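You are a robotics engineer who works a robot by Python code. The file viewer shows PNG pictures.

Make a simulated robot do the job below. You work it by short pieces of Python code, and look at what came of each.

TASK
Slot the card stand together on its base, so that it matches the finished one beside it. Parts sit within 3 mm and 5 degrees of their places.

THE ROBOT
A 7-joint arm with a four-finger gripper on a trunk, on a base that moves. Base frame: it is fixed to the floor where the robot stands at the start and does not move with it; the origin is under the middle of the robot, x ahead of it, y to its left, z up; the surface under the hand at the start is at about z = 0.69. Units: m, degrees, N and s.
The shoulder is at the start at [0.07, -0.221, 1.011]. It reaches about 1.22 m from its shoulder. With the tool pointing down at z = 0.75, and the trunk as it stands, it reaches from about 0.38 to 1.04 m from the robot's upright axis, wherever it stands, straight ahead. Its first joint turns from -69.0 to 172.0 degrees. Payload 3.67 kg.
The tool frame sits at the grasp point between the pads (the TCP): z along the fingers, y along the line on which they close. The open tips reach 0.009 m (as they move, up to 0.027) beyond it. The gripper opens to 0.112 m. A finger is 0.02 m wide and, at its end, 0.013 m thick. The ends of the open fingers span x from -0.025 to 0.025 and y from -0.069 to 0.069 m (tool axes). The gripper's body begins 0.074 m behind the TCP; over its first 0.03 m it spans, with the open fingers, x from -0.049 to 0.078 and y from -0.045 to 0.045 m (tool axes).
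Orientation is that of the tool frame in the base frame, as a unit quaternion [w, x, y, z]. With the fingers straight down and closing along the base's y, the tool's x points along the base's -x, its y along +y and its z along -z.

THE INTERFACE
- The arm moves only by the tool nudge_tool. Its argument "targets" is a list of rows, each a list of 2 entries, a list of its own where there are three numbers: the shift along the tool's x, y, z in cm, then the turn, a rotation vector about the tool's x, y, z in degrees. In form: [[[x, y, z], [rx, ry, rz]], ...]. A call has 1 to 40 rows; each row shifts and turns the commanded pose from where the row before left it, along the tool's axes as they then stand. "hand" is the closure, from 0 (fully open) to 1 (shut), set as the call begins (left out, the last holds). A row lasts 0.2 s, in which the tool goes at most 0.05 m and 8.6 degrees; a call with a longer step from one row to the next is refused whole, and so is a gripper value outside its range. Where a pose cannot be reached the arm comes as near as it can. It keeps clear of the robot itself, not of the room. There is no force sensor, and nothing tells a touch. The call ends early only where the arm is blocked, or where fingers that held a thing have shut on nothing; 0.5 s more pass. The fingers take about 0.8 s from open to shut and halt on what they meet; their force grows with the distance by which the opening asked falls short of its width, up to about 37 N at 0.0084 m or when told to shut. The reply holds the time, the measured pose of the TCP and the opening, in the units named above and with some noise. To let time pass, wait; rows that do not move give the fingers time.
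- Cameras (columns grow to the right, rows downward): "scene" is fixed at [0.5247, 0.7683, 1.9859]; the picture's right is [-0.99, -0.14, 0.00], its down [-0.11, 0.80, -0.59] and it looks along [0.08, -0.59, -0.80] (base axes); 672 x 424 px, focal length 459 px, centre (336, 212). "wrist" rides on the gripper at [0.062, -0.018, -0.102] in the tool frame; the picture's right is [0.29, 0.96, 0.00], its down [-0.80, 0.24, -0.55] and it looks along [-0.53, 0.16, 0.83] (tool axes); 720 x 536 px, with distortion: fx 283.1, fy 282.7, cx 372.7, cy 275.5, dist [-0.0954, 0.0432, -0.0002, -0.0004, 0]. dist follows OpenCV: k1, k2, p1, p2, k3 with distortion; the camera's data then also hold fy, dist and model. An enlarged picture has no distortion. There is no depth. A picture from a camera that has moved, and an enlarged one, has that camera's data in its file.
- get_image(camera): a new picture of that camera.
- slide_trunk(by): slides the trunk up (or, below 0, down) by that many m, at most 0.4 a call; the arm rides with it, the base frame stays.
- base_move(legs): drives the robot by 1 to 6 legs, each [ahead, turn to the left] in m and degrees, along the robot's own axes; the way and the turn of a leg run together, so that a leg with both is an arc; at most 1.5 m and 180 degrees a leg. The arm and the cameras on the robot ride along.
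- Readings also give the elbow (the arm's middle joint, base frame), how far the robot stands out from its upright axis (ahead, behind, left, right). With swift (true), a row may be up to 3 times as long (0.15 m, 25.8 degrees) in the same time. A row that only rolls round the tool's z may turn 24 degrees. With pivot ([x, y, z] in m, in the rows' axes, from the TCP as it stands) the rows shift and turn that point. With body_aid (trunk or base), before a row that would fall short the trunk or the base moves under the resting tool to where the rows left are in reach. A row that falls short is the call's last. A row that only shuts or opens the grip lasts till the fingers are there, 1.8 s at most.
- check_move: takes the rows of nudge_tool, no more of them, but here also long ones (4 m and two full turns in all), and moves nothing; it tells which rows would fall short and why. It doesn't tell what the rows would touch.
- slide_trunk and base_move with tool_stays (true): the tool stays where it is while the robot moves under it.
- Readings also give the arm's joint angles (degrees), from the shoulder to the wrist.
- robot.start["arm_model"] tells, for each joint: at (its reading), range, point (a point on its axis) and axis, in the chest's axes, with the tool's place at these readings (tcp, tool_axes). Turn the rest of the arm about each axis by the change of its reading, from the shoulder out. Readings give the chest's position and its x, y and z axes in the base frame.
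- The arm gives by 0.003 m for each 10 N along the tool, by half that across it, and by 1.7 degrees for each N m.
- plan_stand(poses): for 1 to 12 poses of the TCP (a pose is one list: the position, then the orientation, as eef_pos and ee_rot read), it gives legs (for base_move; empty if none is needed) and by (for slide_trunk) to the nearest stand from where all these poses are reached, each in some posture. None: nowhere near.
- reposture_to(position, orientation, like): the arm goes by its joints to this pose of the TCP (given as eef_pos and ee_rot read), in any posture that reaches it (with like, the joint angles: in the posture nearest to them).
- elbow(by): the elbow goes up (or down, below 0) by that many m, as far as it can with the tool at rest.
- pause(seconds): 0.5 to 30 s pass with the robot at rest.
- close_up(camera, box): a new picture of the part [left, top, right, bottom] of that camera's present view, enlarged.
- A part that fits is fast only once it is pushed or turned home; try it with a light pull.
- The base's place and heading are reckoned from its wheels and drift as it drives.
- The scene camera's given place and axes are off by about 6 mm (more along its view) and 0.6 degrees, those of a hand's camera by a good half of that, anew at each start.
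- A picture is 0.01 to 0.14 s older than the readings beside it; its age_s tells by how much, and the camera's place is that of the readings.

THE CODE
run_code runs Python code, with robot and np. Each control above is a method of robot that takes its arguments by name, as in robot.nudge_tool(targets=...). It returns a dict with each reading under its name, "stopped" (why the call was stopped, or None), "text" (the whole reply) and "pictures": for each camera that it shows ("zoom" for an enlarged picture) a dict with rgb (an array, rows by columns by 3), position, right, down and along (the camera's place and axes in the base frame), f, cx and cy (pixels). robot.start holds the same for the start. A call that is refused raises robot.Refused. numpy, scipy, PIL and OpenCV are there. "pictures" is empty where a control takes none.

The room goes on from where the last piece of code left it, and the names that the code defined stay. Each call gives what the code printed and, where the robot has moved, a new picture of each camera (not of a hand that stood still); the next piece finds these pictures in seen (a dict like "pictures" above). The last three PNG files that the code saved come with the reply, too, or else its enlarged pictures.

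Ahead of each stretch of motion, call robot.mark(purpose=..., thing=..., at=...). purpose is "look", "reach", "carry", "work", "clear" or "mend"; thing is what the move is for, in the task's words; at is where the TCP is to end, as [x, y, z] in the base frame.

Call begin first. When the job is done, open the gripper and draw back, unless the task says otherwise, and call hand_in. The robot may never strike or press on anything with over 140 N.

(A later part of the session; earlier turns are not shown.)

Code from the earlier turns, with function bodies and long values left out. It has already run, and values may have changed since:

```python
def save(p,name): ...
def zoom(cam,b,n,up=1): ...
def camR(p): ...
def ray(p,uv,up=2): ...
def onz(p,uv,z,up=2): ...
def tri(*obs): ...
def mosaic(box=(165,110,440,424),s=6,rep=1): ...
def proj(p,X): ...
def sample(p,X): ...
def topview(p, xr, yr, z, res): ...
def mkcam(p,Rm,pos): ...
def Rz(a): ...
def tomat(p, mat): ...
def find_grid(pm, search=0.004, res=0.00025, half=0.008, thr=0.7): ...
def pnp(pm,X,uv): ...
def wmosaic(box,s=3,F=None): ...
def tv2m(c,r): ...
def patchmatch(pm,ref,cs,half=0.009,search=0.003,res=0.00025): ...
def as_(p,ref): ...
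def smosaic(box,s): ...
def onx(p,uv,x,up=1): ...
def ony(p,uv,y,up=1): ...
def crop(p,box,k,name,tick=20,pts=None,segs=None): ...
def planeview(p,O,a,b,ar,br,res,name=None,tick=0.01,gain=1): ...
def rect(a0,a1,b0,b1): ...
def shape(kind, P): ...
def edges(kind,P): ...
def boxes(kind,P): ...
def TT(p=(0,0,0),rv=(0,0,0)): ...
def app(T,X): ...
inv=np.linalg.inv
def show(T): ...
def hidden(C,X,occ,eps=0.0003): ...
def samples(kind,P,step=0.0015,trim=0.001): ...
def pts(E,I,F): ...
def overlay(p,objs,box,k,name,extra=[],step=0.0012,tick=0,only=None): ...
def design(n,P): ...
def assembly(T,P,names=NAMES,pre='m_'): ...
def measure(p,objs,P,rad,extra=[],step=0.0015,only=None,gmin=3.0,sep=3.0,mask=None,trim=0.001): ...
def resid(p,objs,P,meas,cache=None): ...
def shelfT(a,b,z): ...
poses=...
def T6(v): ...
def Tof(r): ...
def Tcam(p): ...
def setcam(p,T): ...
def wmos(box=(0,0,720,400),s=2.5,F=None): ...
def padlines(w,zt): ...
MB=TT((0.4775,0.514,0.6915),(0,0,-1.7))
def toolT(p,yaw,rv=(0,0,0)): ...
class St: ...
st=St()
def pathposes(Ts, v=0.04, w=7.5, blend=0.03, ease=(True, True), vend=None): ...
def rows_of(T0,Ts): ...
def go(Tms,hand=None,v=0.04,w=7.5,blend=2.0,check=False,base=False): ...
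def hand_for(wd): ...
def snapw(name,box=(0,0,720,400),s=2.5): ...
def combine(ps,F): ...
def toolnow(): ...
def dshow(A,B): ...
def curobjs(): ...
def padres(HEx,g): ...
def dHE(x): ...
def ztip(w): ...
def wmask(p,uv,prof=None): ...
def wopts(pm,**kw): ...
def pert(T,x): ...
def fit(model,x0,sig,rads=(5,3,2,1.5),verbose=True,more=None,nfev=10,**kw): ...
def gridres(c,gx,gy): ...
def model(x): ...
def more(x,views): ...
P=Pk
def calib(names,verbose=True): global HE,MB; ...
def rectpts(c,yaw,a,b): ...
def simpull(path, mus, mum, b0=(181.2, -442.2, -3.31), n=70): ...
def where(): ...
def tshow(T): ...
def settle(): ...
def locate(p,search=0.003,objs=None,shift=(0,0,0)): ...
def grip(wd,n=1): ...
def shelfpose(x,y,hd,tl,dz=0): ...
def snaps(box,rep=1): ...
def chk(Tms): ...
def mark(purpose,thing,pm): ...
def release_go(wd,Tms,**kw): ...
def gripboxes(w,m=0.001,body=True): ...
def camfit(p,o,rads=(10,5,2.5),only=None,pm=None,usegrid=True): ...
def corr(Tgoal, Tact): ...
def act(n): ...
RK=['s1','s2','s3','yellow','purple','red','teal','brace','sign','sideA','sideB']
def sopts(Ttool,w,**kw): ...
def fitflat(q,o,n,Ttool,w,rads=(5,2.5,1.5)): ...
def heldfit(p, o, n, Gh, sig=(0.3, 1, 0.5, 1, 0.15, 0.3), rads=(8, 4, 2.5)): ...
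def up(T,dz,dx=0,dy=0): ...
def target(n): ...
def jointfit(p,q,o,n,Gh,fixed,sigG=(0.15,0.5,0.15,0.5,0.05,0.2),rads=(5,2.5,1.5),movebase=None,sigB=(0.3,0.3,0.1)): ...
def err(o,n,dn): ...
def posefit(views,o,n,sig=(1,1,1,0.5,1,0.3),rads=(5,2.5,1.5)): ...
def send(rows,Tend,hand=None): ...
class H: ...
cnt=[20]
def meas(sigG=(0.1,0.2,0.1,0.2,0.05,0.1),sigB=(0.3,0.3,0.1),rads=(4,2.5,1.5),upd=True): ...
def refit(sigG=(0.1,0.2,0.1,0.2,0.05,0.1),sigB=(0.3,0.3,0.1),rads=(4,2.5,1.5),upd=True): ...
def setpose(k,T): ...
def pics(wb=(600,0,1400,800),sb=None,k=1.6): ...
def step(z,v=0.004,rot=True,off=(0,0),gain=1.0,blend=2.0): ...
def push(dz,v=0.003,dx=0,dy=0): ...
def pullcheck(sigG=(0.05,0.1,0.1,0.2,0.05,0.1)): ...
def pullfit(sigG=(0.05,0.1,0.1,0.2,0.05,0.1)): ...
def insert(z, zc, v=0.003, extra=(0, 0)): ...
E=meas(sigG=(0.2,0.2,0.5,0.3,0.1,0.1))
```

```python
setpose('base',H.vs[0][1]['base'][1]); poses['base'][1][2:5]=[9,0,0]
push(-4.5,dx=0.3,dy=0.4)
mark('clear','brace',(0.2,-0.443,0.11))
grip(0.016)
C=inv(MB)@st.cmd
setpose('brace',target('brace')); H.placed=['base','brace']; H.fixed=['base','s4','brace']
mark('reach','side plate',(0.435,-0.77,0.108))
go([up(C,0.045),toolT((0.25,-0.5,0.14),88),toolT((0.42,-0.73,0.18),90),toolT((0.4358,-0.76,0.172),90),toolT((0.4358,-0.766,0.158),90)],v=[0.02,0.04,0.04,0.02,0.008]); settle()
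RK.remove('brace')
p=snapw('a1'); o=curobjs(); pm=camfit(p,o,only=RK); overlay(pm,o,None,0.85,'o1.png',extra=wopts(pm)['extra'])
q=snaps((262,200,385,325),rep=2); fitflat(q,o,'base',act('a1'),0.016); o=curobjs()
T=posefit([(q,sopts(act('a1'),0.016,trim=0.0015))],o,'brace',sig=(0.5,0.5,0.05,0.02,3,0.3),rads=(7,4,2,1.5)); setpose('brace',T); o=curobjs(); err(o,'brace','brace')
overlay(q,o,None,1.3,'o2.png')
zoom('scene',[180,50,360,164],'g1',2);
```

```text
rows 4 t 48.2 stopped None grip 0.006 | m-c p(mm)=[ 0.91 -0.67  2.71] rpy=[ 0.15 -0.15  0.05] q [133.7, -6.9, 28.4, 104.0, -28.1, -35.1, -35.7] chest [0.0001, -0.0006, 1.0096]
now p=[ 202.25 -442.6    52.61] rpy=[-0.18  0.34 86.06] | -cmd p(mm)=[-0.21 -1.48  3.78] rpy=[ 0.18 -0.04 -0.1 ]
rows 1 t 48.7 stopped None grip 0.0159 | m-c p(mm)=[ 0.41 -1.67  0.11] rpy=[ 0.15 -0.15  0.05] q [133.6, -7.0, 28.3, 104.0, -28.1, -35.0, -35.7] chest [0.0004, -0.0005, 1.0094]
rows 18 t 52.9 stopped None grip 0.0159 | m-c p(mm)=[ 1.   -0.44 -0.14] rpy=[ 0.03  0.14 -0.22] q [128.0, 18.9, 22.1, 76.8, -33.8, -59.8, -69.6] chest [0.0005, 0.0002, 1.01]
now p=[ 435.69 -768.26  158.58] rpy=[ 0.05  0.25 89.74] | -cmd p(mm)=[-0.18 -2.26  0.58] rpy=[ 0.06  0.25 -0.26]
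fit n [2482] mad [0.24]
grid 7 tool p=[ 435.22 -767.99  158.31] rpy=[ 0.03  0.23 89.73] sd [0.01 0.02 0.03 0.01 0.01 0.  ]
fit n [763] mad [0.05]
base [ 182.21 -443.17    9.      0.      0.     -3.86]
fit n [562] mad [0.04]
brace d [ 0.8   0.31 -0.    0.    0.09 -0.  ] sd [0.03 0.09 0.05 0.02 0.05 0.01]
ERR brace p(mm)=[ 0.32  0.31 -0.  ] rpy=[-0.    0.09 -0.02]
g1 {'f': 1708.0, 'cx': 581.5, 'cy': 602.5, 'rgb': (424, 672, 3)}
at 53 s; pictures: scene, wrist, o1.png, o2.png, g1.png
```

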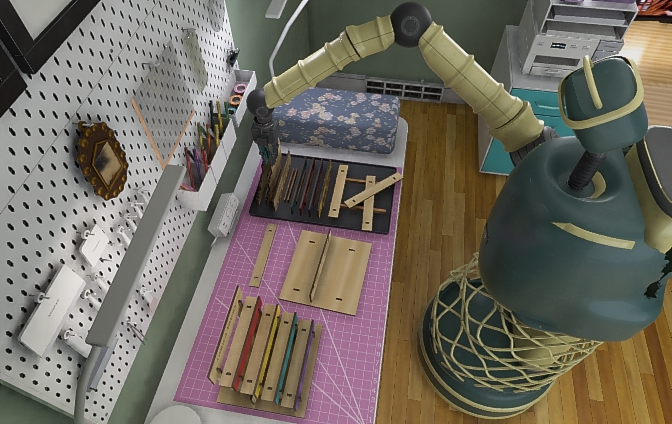

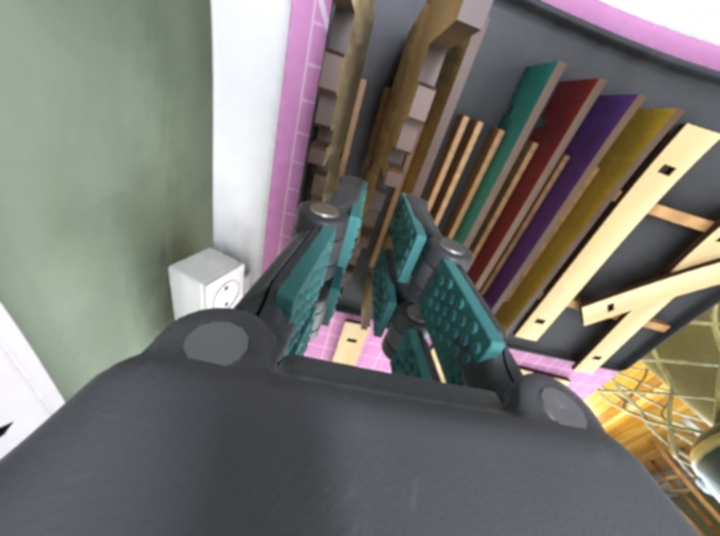

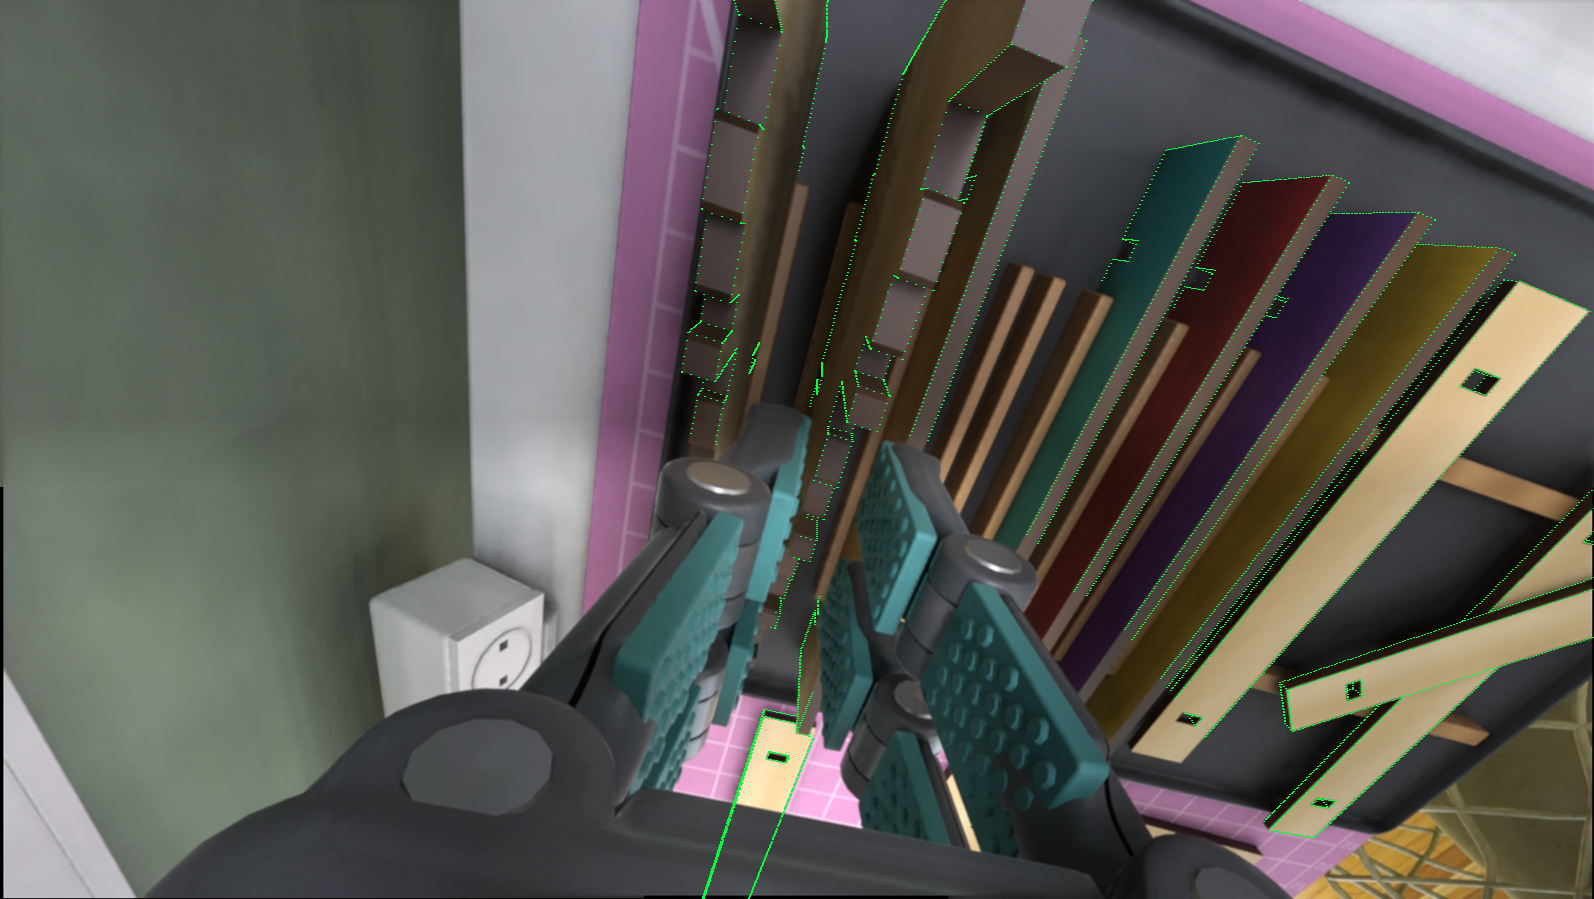

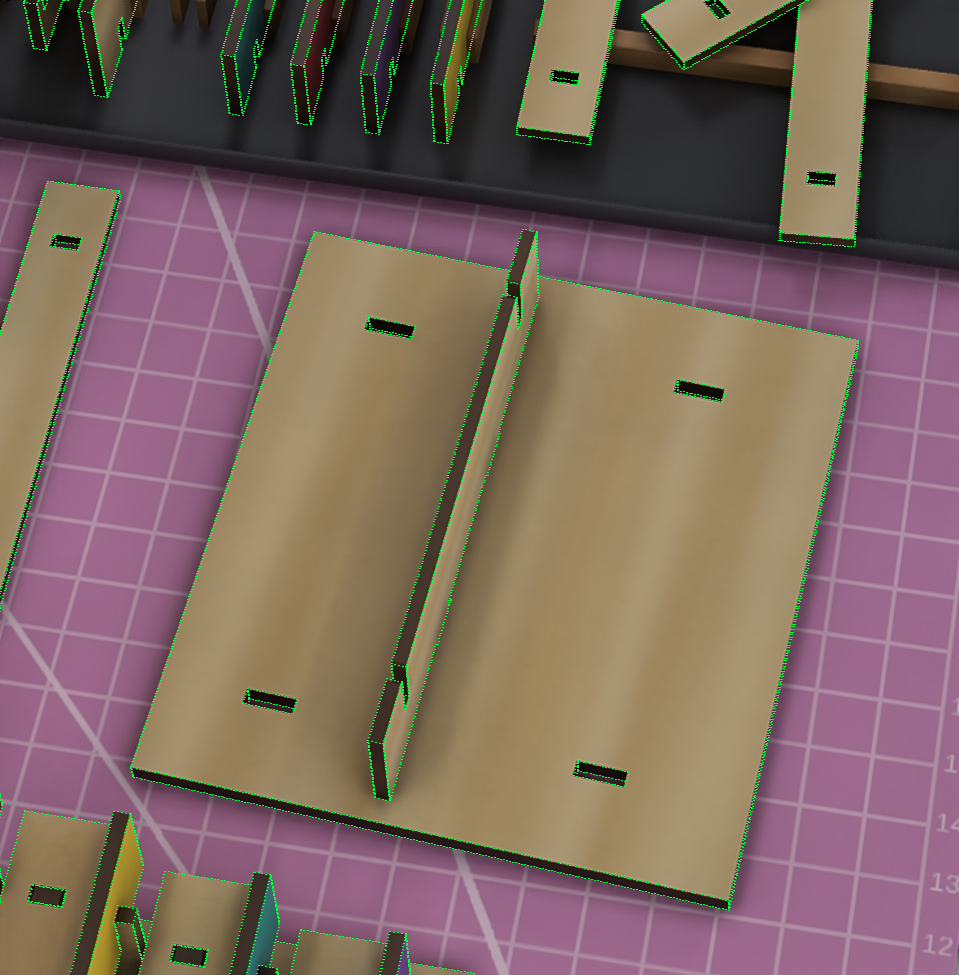

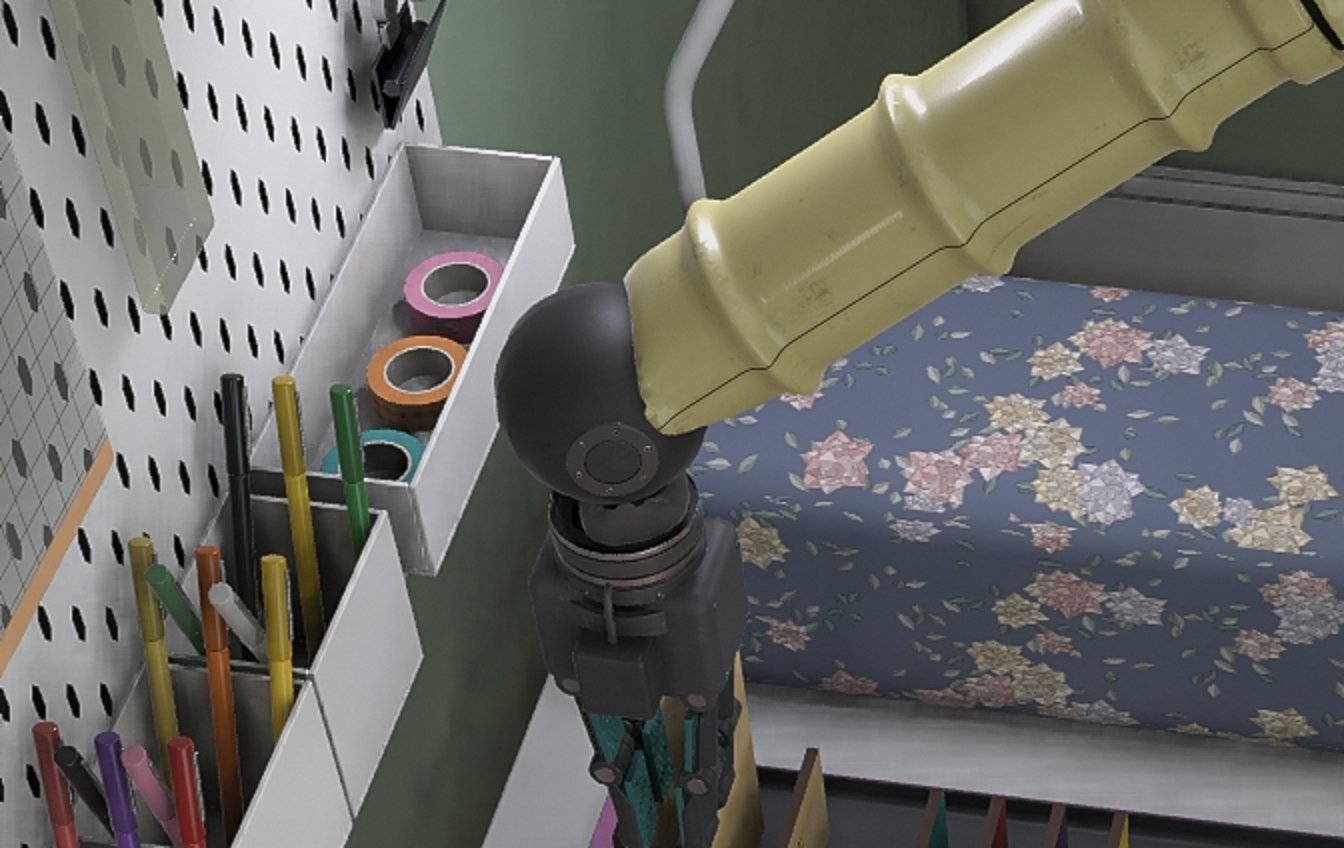

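```python
def descend_grip(n,Tgoal,last,v=0.014,tol=0.0009,wd=None):
    go([corr(Tgoal,act(last))],v=v); settle()
    cnt[0]+=1; nm='g%d'%cnt[0]; p=snapw(nm); o=curobjs(); pm=camfit(p,o,only=RK); H.last=nm
    e=(inv(Tgoal)@act(nm))[:3,3]; print('grasp offset (tool)',(e*1000).round(2))
    if abs(e[1])>tol:
        T=st.cmd@TT((0,-e[1],0)); send(rows_of(st.cmd,[T])+[[[0,0,0],[0,0,0]]]*2,T,hand=1.0 if wd is None else hand_for(wd))
    else: grip(wd,3)
    settle(); RK.remove(n)
    nm+='c'; p=snapw(nm); pm=camfit(p,o,only=RK); H.last=nm; H.n=n
    H.G=inv(act(nm))@o[n][1]; print('G0',show(H.G))
    return p,pm,o
p,pm,o=descend_grip('sideA',toolT((0.4349,-0.769,0.107),90),'a1')
H.G=heldfit(p,o,'sideA',H.G,sig=(0.2,1,0.05,1,0.02,0.5)); print(show(H.G)); o['sideA']=('side',act(H.last)@H.G)
overlay(pm,o,None,0.85,'o1.png',extra=wopts(pm)['extra']); zoom('scene',[180,70,360,184],'g1',2);
```

```text
rows 6 t 54.5 stopped None grip 0.0159 | m-c p(mm)=[1.17 0.38 0.77] rpy=[ 0.06 -0.11 -0.  ] q [125.0, 18.7, 21.3, 77.6, -34.6, -55.4, -69.6] chest [0.0006, 0.0001, 1.01]
now p=[ 435.99 -768.21  107.74] rpy=[ 0.15 -0.19 90.21] | -cmd p(mm)=[ 0.47 -1.22  1.05] rpy=[ 0.18  0.04 -0.06]
fit n [1695] mad [0.25]
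grid 1 tool p=[ 434.9  -767.89  107.64] rpy=[ 0.14 -0.2  90.24] sd [0.01 0.01 0.02 0.01 0.   0.  ]
grasp offset (tool) [-1.11 -0.   -0.64]
rows 3 t 55.4 stopped None grip 0.0058 | m-c p(mm)=[ 0.37 -1.32  0.07] rpy=[ 0.22  0.05 -0.  ] q [125.0, 18.7, 21.3, 77.7, -34.6, -55.4, -69.5] chest [0.0006, 0.0001, 1.01]
now p=[ 435.4  -769.63  106.07] rpy=[ 0.09 -0.2  90.17] | -cmd p(mm)=[-0.16 -2.62 -0.62] rpy=[ 0.12  0.03 -0.09]
fit n [1404] mad [0.25]
grid 1 tool p=[ 434.44 -768.88  106.81] rpy=[ 0.18 -0.16 90.21] sd [0.02 0.02 0.03 0.01 0.01 0.  ]
G0 p(mm)=[-8.79 -0.23 94.24] rpy=[179.84   0.18   0.21]
fit n [130] mad [0.21]
held d [ 0.1  -0.19 -0.04  0.39  0.01 -0.28] sd [0.04 0.06 0.04 0.01 0.02 0.03]
p(mm)=[-8.68 -0.42 94.19] rpy=[-179.77    0.19   -0.07]
g1 {'f': 1708.0, 'cx': 581.5, 'cy': 528.1, 'rgb': (424, 672, 3)}
at 55 s; pictures: scene, wrist, o1.png, g1.png
```

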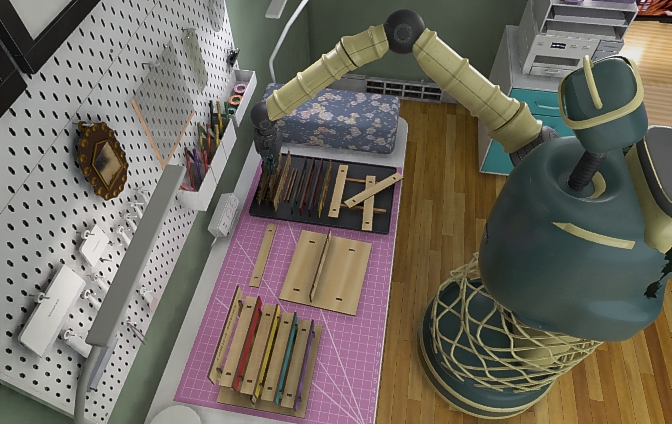

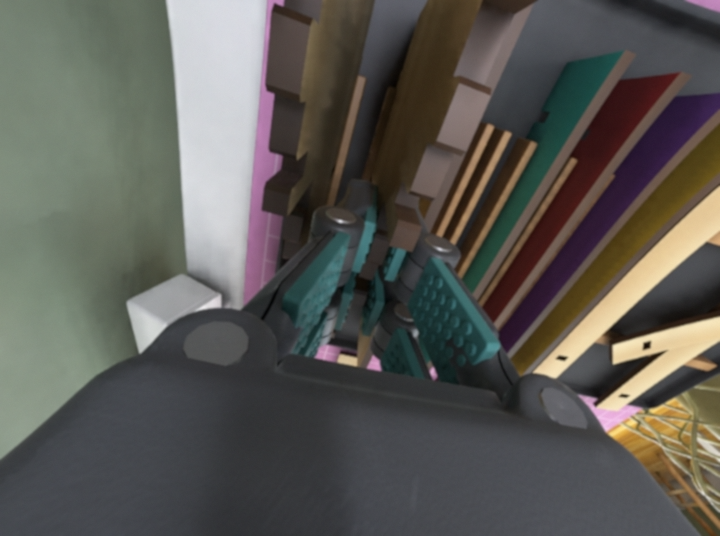

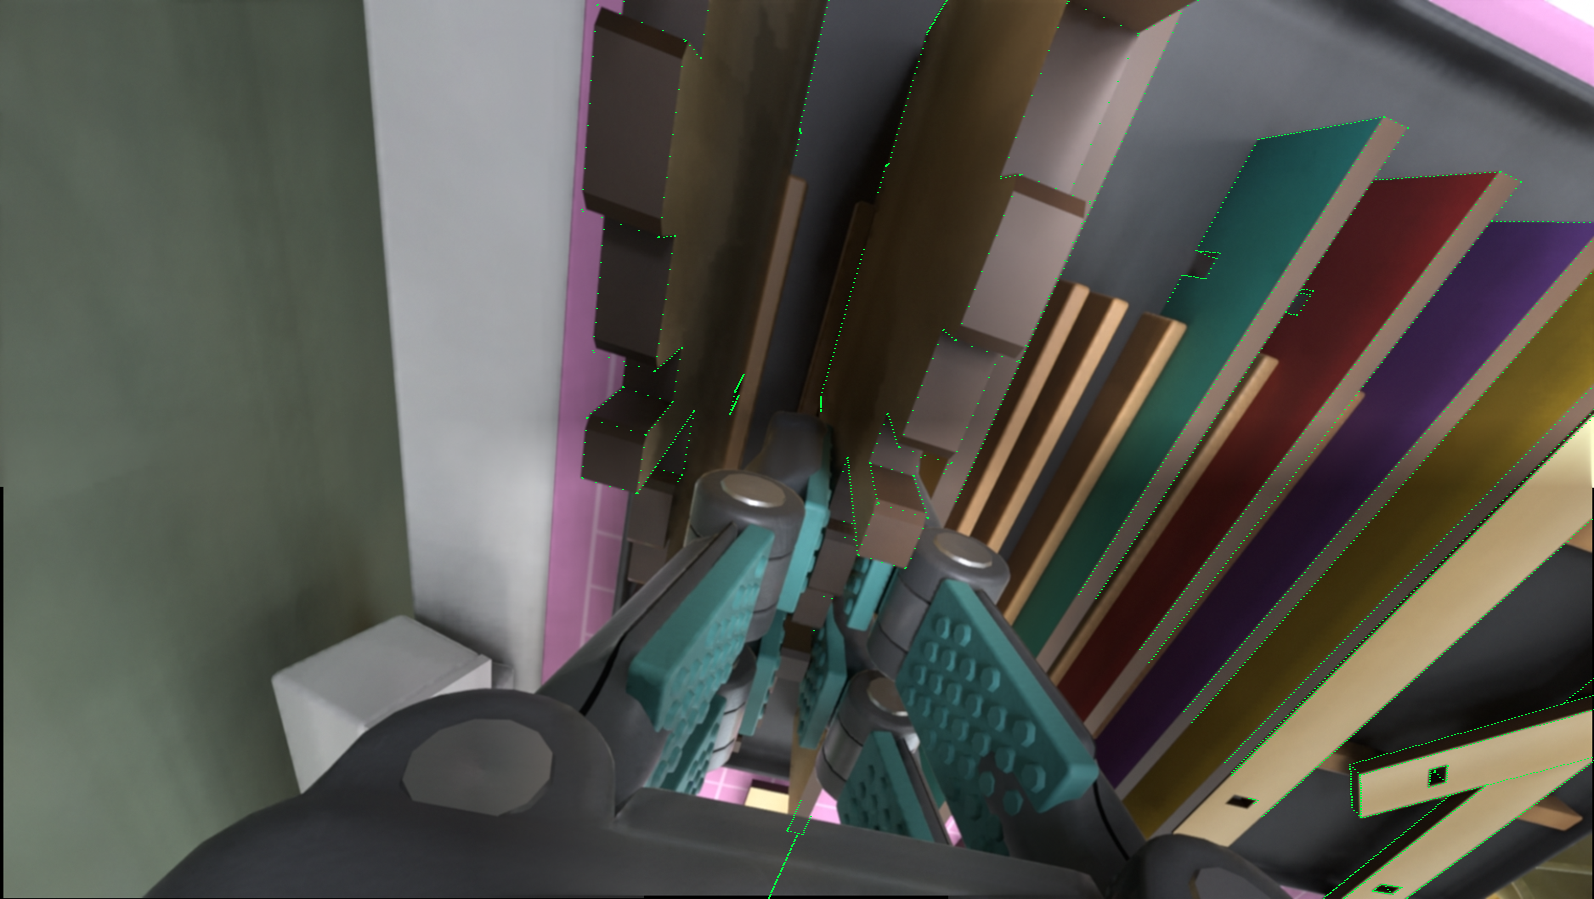

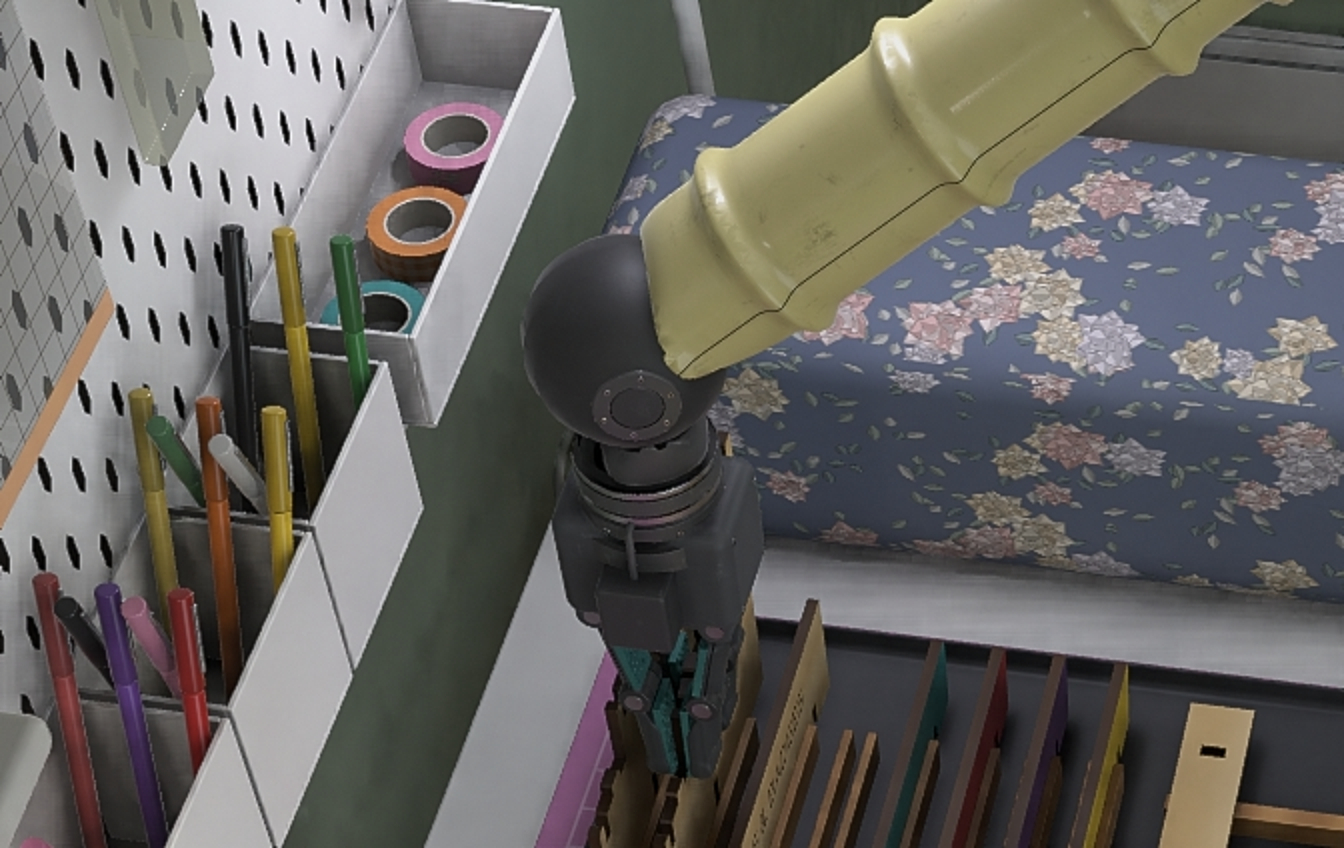

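```python
import itertools
def boxpts(B,step=0.006):
    out=[]
    for lo,hi in B:
        for ax in range(3):
            a,b=[k for k in range(3) if k!=ax]; n=max(2,int((hi[ax]-lo[ax])/step)+1)
            for u in(lo[a],hi[a]):
                for v in(lo[b],hi[b]):
                    X=np.zeros((n,3)); X[:,ax]=np.linspace(lo[ax],hi[ax],n); X[:,a]=u; X[:,b]=v; out.append(X)
    return np.vstack(out)
def bdist(X,B):
    d=np.maximum(B[None,:,0]-X[:,None],X[:,None]-B[None,:,1]); return (np.linalg.norm(np.maximum(d,0),axis=2)+np.minimum(d.max(2),0)).min()
def colboxes(w):
    B=list(gripboxes(w,0,False)); B+=[[(-0.033,-0.045,-0.16),(0.033,0.045,-0.070)],[(-0.05,-0.022,-0.135),(-0.03,0.022,-0.074)],[(-0.045,-0.045,-0.267),(0.045,0.045,-0.15)],[(0.03,-0.04,-0.15),(0.09,0.0,-0.092)]]
    return np.array(B)
ROOM={'holders':np.array([[(0.516,-0.97,0.255),(0.6,-0.43,0.45)]]),'socket':np.array([[(0.515,-0.62,0),(0.58,-0.46,0.10)]]),'lamp1':np.array([[(0.44,-0.47,0.42),(0.58,0.1,0.62)]]),'cover':np.array([[(0,-1.15,0),(0.56,-0.94,0.17)]])}
def clearance(Tms,w,held=None,Gh=None,skip=(),**kw):
    Ts=pathposes([inv(MB)@st.cmd]+list(Tms),kw.get('v',0.04),kw.get('wr',7.5),kw.get('blend',2.0)); o=curobjs()
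    stat={n:(boxes(k,P),T) for n,(k,T) in o.items() if n!=held and n not in skip}; stat.update({k:(B,np.eye(4)) for k,B in ROOM.items()})
    mov={'hand':(colboxes(w),np.eye(4))}
    if held: mov['part']=(boxes(o[held][0],P),Gh)
    res={}; sp={n:boxpts(B,0.01) for n,(B,T) in stat.items()}; mp={n:boxpts(B,0.01) for n,(B,T) in mov.items()}
    for i,T in enumerate(Ts):
        for m,(Bm,Gm) in mov.items():
            for n,(B,Tn) in stat.items():
                D=inv(Tn)@T@Gm; X=app(D,mp[m]); bb=np.array([[B[:,0].min(0),B[:,1].max(0)]])
                if bdist(X,bb)>0.05: continue
                d=min(bdist(X,B),bdist(app(inv(D),sp[n]),Bm))
                if d<res.get((m,n),(1,))[0]: res[(m,n)]=(d,i)
    print('rows',len(Ts),'clear:',[(k,round(float(v[0])*1000,1),v[1]) for k,v in sorted(res.items(),key=lambda kv:kv[1][0]) if v[0]<0.02]); return min([v[0] for v in res.values()]+[1])
H.dn='sideL'; C=inv(MB)@st.cmd; Tg=target(H.dn)@inv(H.G); print(tshow(Tg))
path=[up(C,0.028),up(C,0.09),toolT((0.37,-0.71,0.205),100),toolT((0.25,-0.48,0.205),150),up(Tg,0.09),up(Tg,0.065)]; vv=[0.006,0.02,0.035,0.04,0.035,0.008]
c=clearance(path,0.006,'sideA',H.G,v=vv); go(path,v=vv,check=True)
if c>0.002:
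    mark('carry','side plate',Tg[:3,3]); go(path,v=vv); settle()
    H.box=(255,200,385,325); meas(sigG=(0.3,0.5,0.2,0.5,0.15,0.2),rads=(6,3,1.5)); pics(wb=None)
```

```text
p=[ 197.24 -354.03  103.17] rpy=[ -0.22   0.2  176.07]
rows 26 clear: [(('hand', 'sideB'), 2.4, 0), (('part', 'brace'), 15.0, 25), (('hand', 'sign'), 19.8, 0)]
26 every row is in reach
rows 26 t 61.0 stopped None grip 0.0058 | m-c p(mm)=[-2.41 -0.63  1.02] rpy=[0.37 0.23 0.09] q [130.0, 2.0, 50.4, 97.5, -46.0, -56.7, -107.5] chest [0.0005, 0.0003, 1.0098]
now p=[ 195.58 -355.79  168.14] rpy=[ -0.06   0.29 176.03] | -cmd p(mm)=[-1.72 -1.71 -0.02] rpy=[ 0.16  0.09 -0.04]
fit n [766] mad [0.1]
grid 62 tool p=[ 195.43 -356.22  169.25] rpy=[ -0.11   0.39 176.  ] sd [0.07 0.05 0.03 0.01 0.01 0.  ]
fit n [923, 1311] mad [0.11, 0.07]
cam [ 0.04 -0.12  0.02  0.01  0.   -0.  ] held [ 0.06 -0.08 -0.19 -0.    0.01  0.02] sd [0.05 0.03 0.05 0.01 0.02 0.02] base [ 0.02 -0.04 -0.  ]
ERR sideA p(mm)=[-1.9  -2.09 66.32] rpy=[ 0.11  0.18 -0.08]
act-cmd p(mm)=[-1.77 -2.28  1.1 ] rpy=[ 0.12  0.19 -0.07]
at 61 s; pictures: scene, wrist, o1.png, o2.png
```

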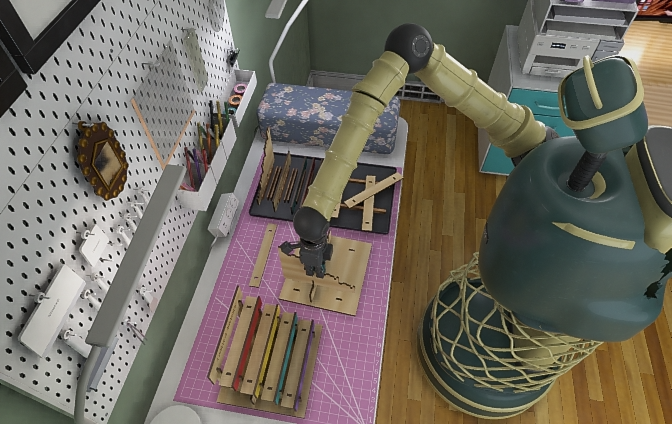

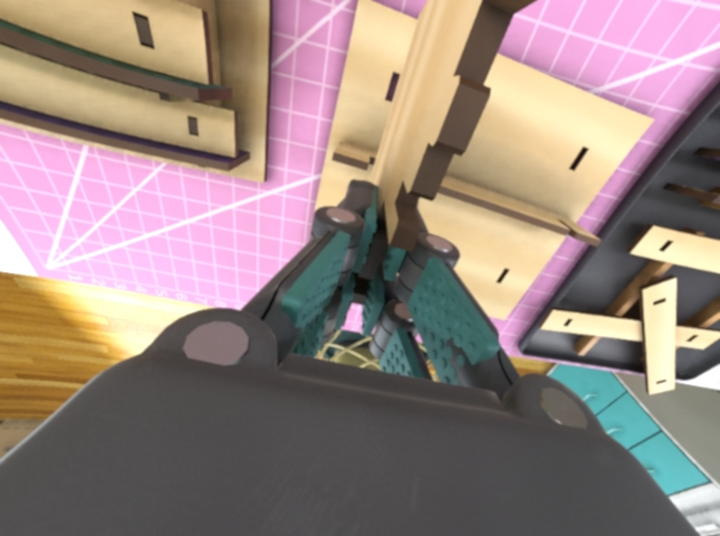

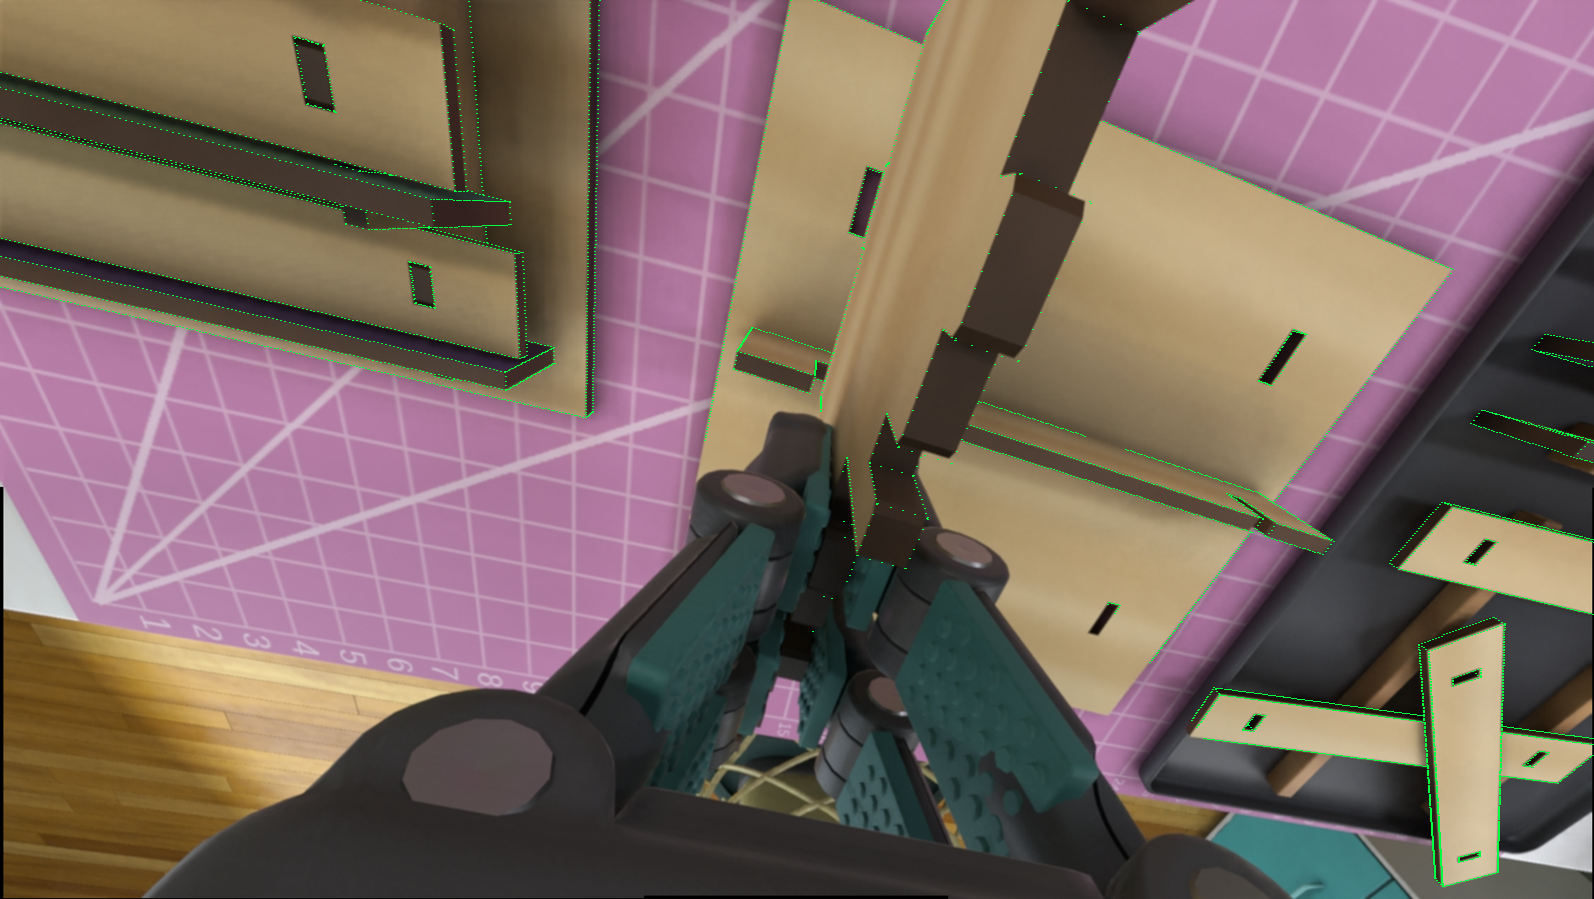

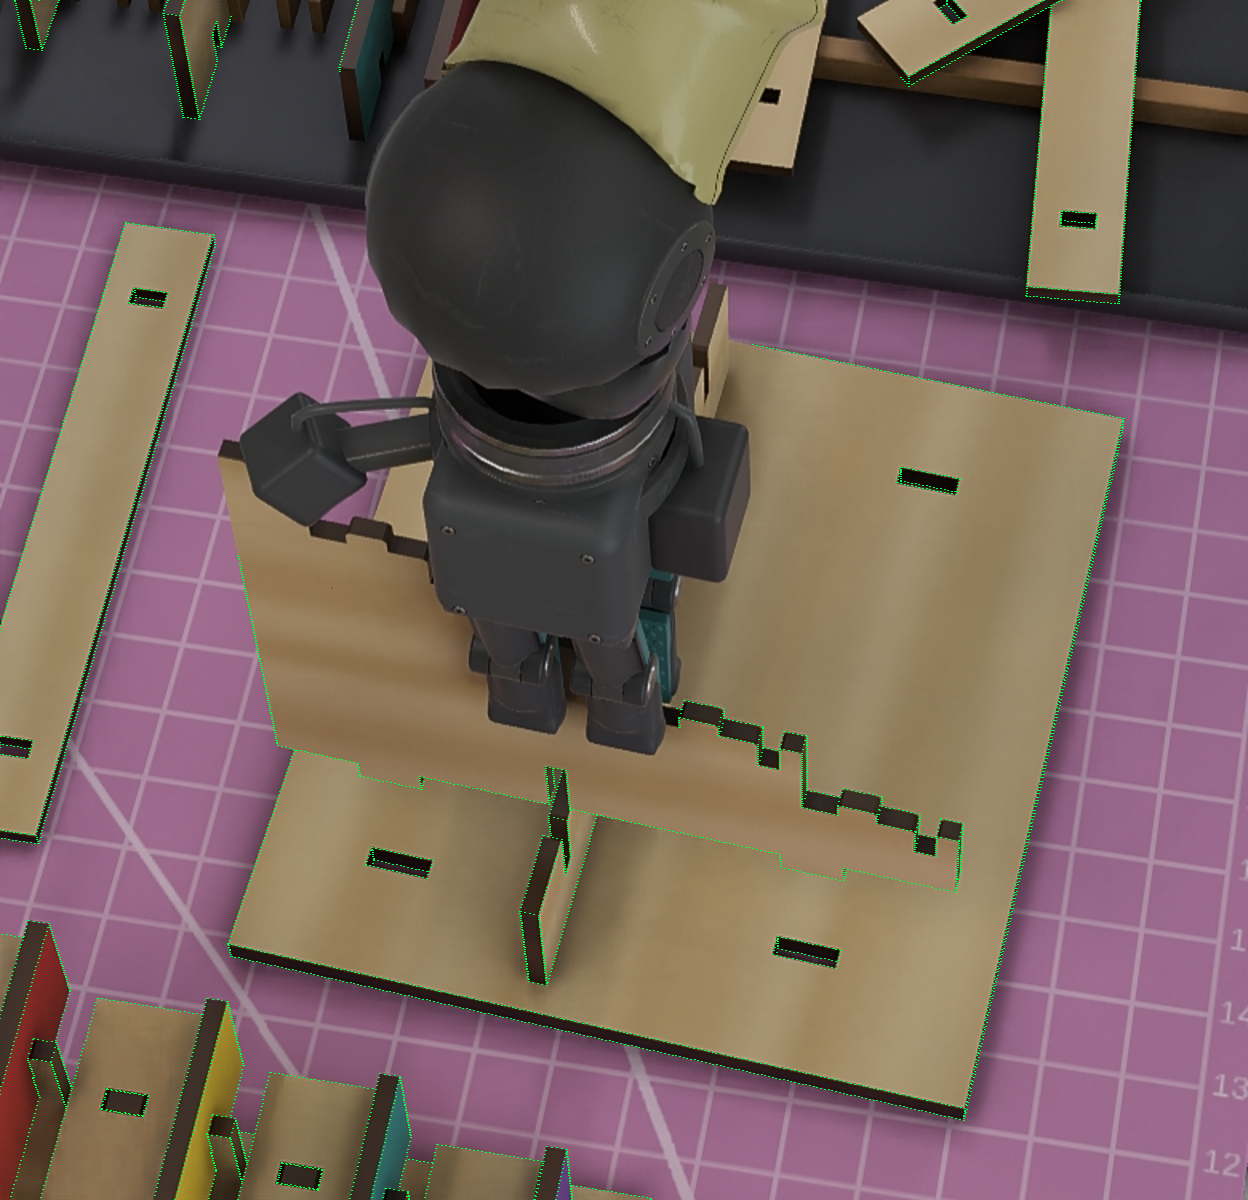

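```python
step(53,off=(0.3,0.3)); E=meas()
mark('work','side plate',Tg[:3,3])
if np.abs(E[:2,3]*1000-0.3).max()<1.0:
    insert(12,52,v=0.005,extra=(0.15,0.15)); meas()
pics(wb=None,k=1.4)
```

```text
dcmd p(mm)=[  2.07   2.44 -13.29] rpy=[-0.12 -0.17  0.08]
rows 6 t 62.4 stopped None grip 0.0058 | m-c p(mm)=[-0.35  0.1   0.31] rpy=[0.38 0.4  0.01] q [129.0, 1.4, 49.7, 97.1, -46.5, -55.8, -107.4] chest [0.0006, 0.0005, 1.0098]
now p=[ 199.12 -354.16  155.64] rpy=[ -0.18   0.35 176.02] | -cmd p(mm)=[-0.27 -2.57  0.76] rpy=[ 0.16  0.32 -0.13]
fit n [732] mad [0.1]
grid 62 tool p=[ 198.95 -354.57  154.93] rpy=[ -0.17   0.42 176.  ] sd [0.06 0.05 0.03 0.01 0.01 0.  ]
fit n [897, 1301] mad [0.1, 0.08]
cam [-0.   -0.08  0.01  0.01 -0.   -0.  ] held [-0.01 -0.03 -0.03  0.   -0.01  0.  ] sd [0.04 0.03 0.05 0.01 0.02 0.02] base [-0. -0.  0.]
ERR sideA p(mm)=[ 1.41 -0.25 52.03] rpy=[ 0.04  0.22 -0.09]
act-cmd p(mm)=[-0.35 -3.05  0.06] rpy=[ 0.18  0.39 -0.15]
at 62 s; pictures: scene, wrist, o1.png, o2.png
```

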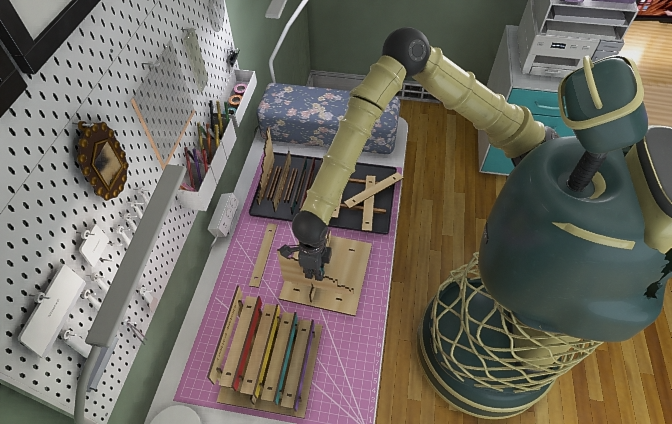

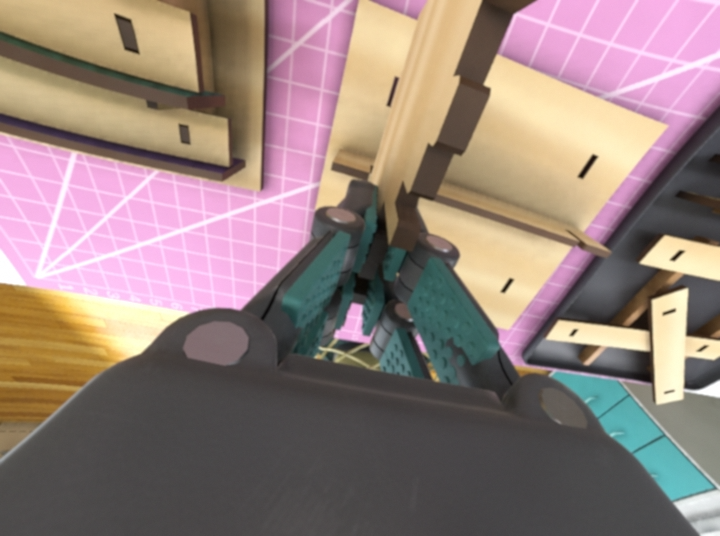

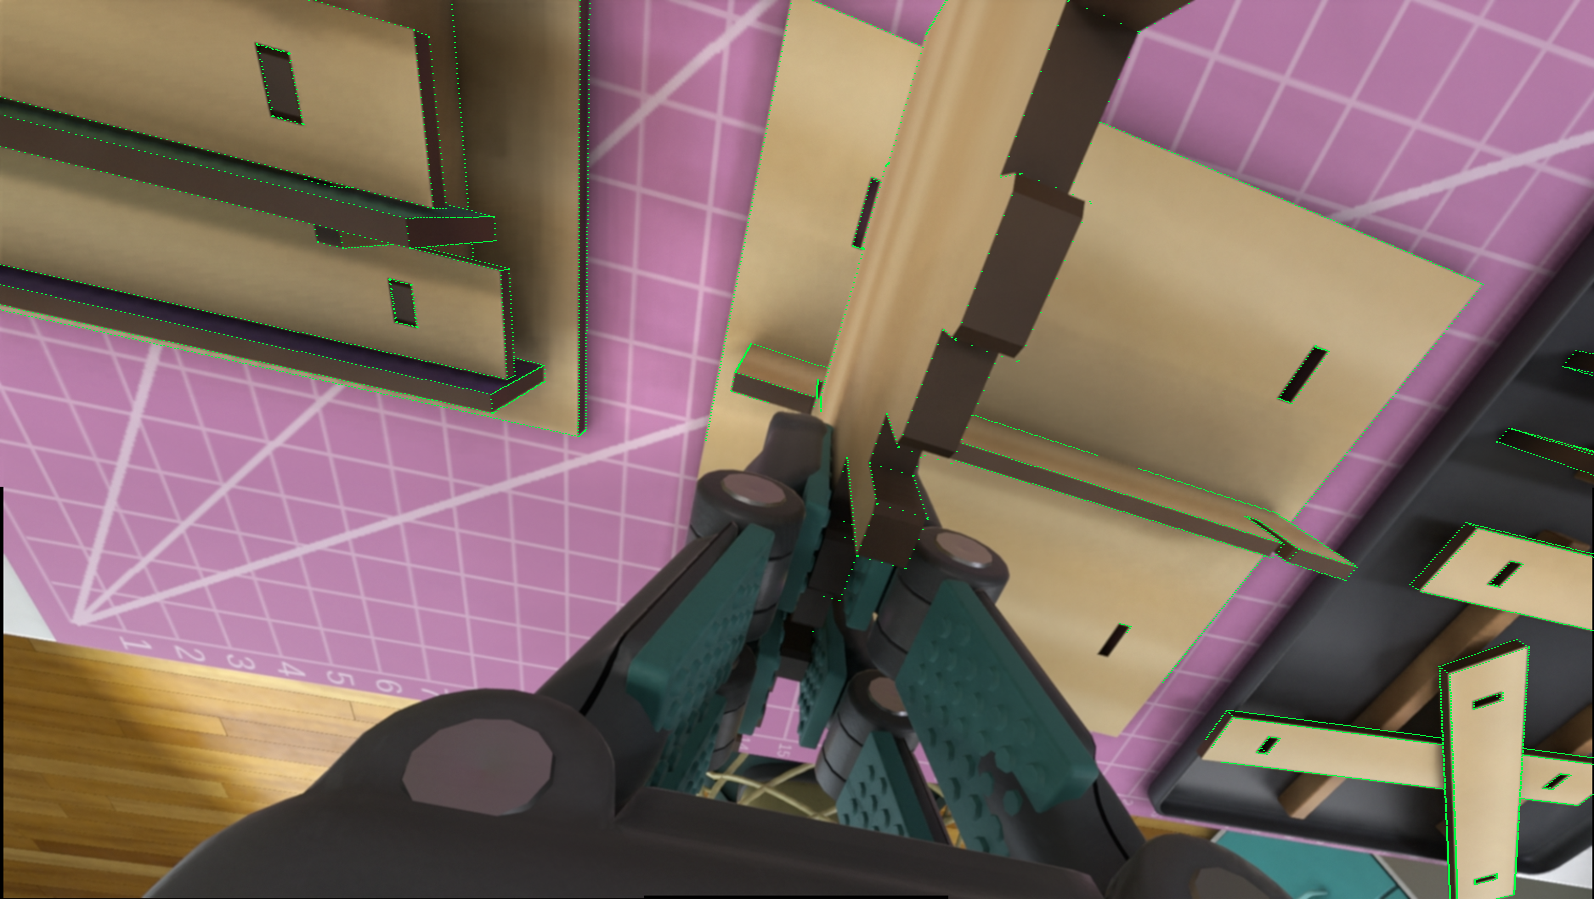

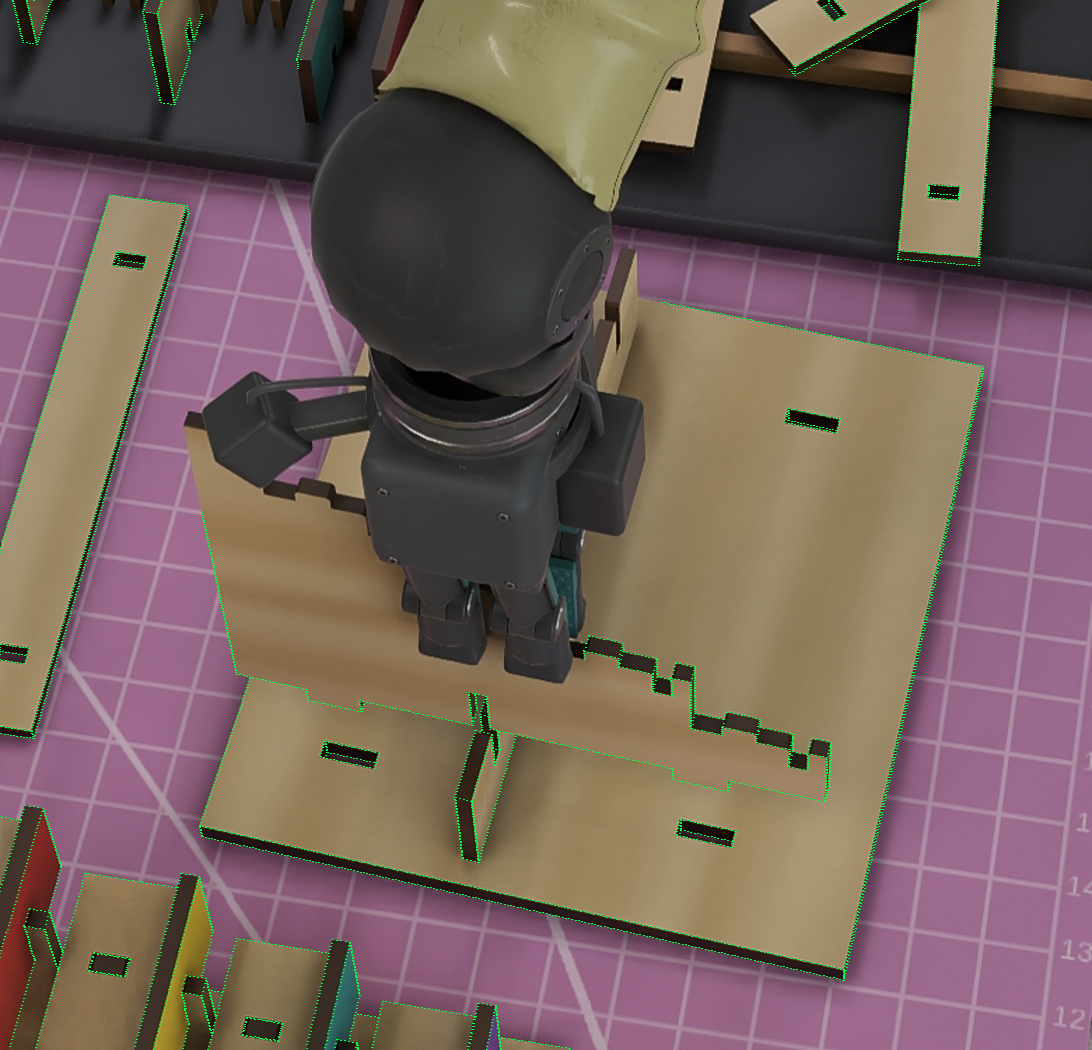

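```python
insert(11.5,51.5,v=0.005,extra=(0.1,0.15)); meas(); pics(wb=None,k=1.4)
```

```text
rows 11 t 64.8 stopped None grip 0.0058 | m-c p(mm)=[ 0.33  0.08 -0.37] rpy=[ 0.24 -0.05  0.01] q [126.8, 0.1, 48.1, 97.7, -48.9, -52.6, -105.6] chest [0.0004, 0.0005, 1.0098]
now p=[ 197.97 -353.15  114.72] rpy=[ -0.14  -0.03 176.02] | -cmd p(mm)=[-0.11 -2.06  0.36] rpy=[ 0.19 -0.06 -0.13]
fit n [680] mad [0.14]
grid 42 tool p=[ 197.32 -354.25  114.68] rpy=[ -0.08  -0.18 175.9 ] sd [0.06 0.05 0.03 0.01 0.02 0.01]
fit n [812, 1109] mad [0.15, 0.09]
cam [ 0.39  0.89 -0.26 -0.07  0.07  0.09] held [ 0.01  0.05  0.06 -0.04  0.   -0.  ] sd [0.04 0.03 0.05 0.01 0.02 0.02] base [0.38 0.54 0.03]
ERR sideA p(mm)=[ 0.6   0.15 11.44] rpy=[ 0.05 -0.32 -0.13]
act-cmd p(mm)=[-0.41 -2.5   0.15] rpy=[ 0.18 -0.14 -0.16]
at 65 s; pictures: scene, wrist, o1.png, o2.png
```

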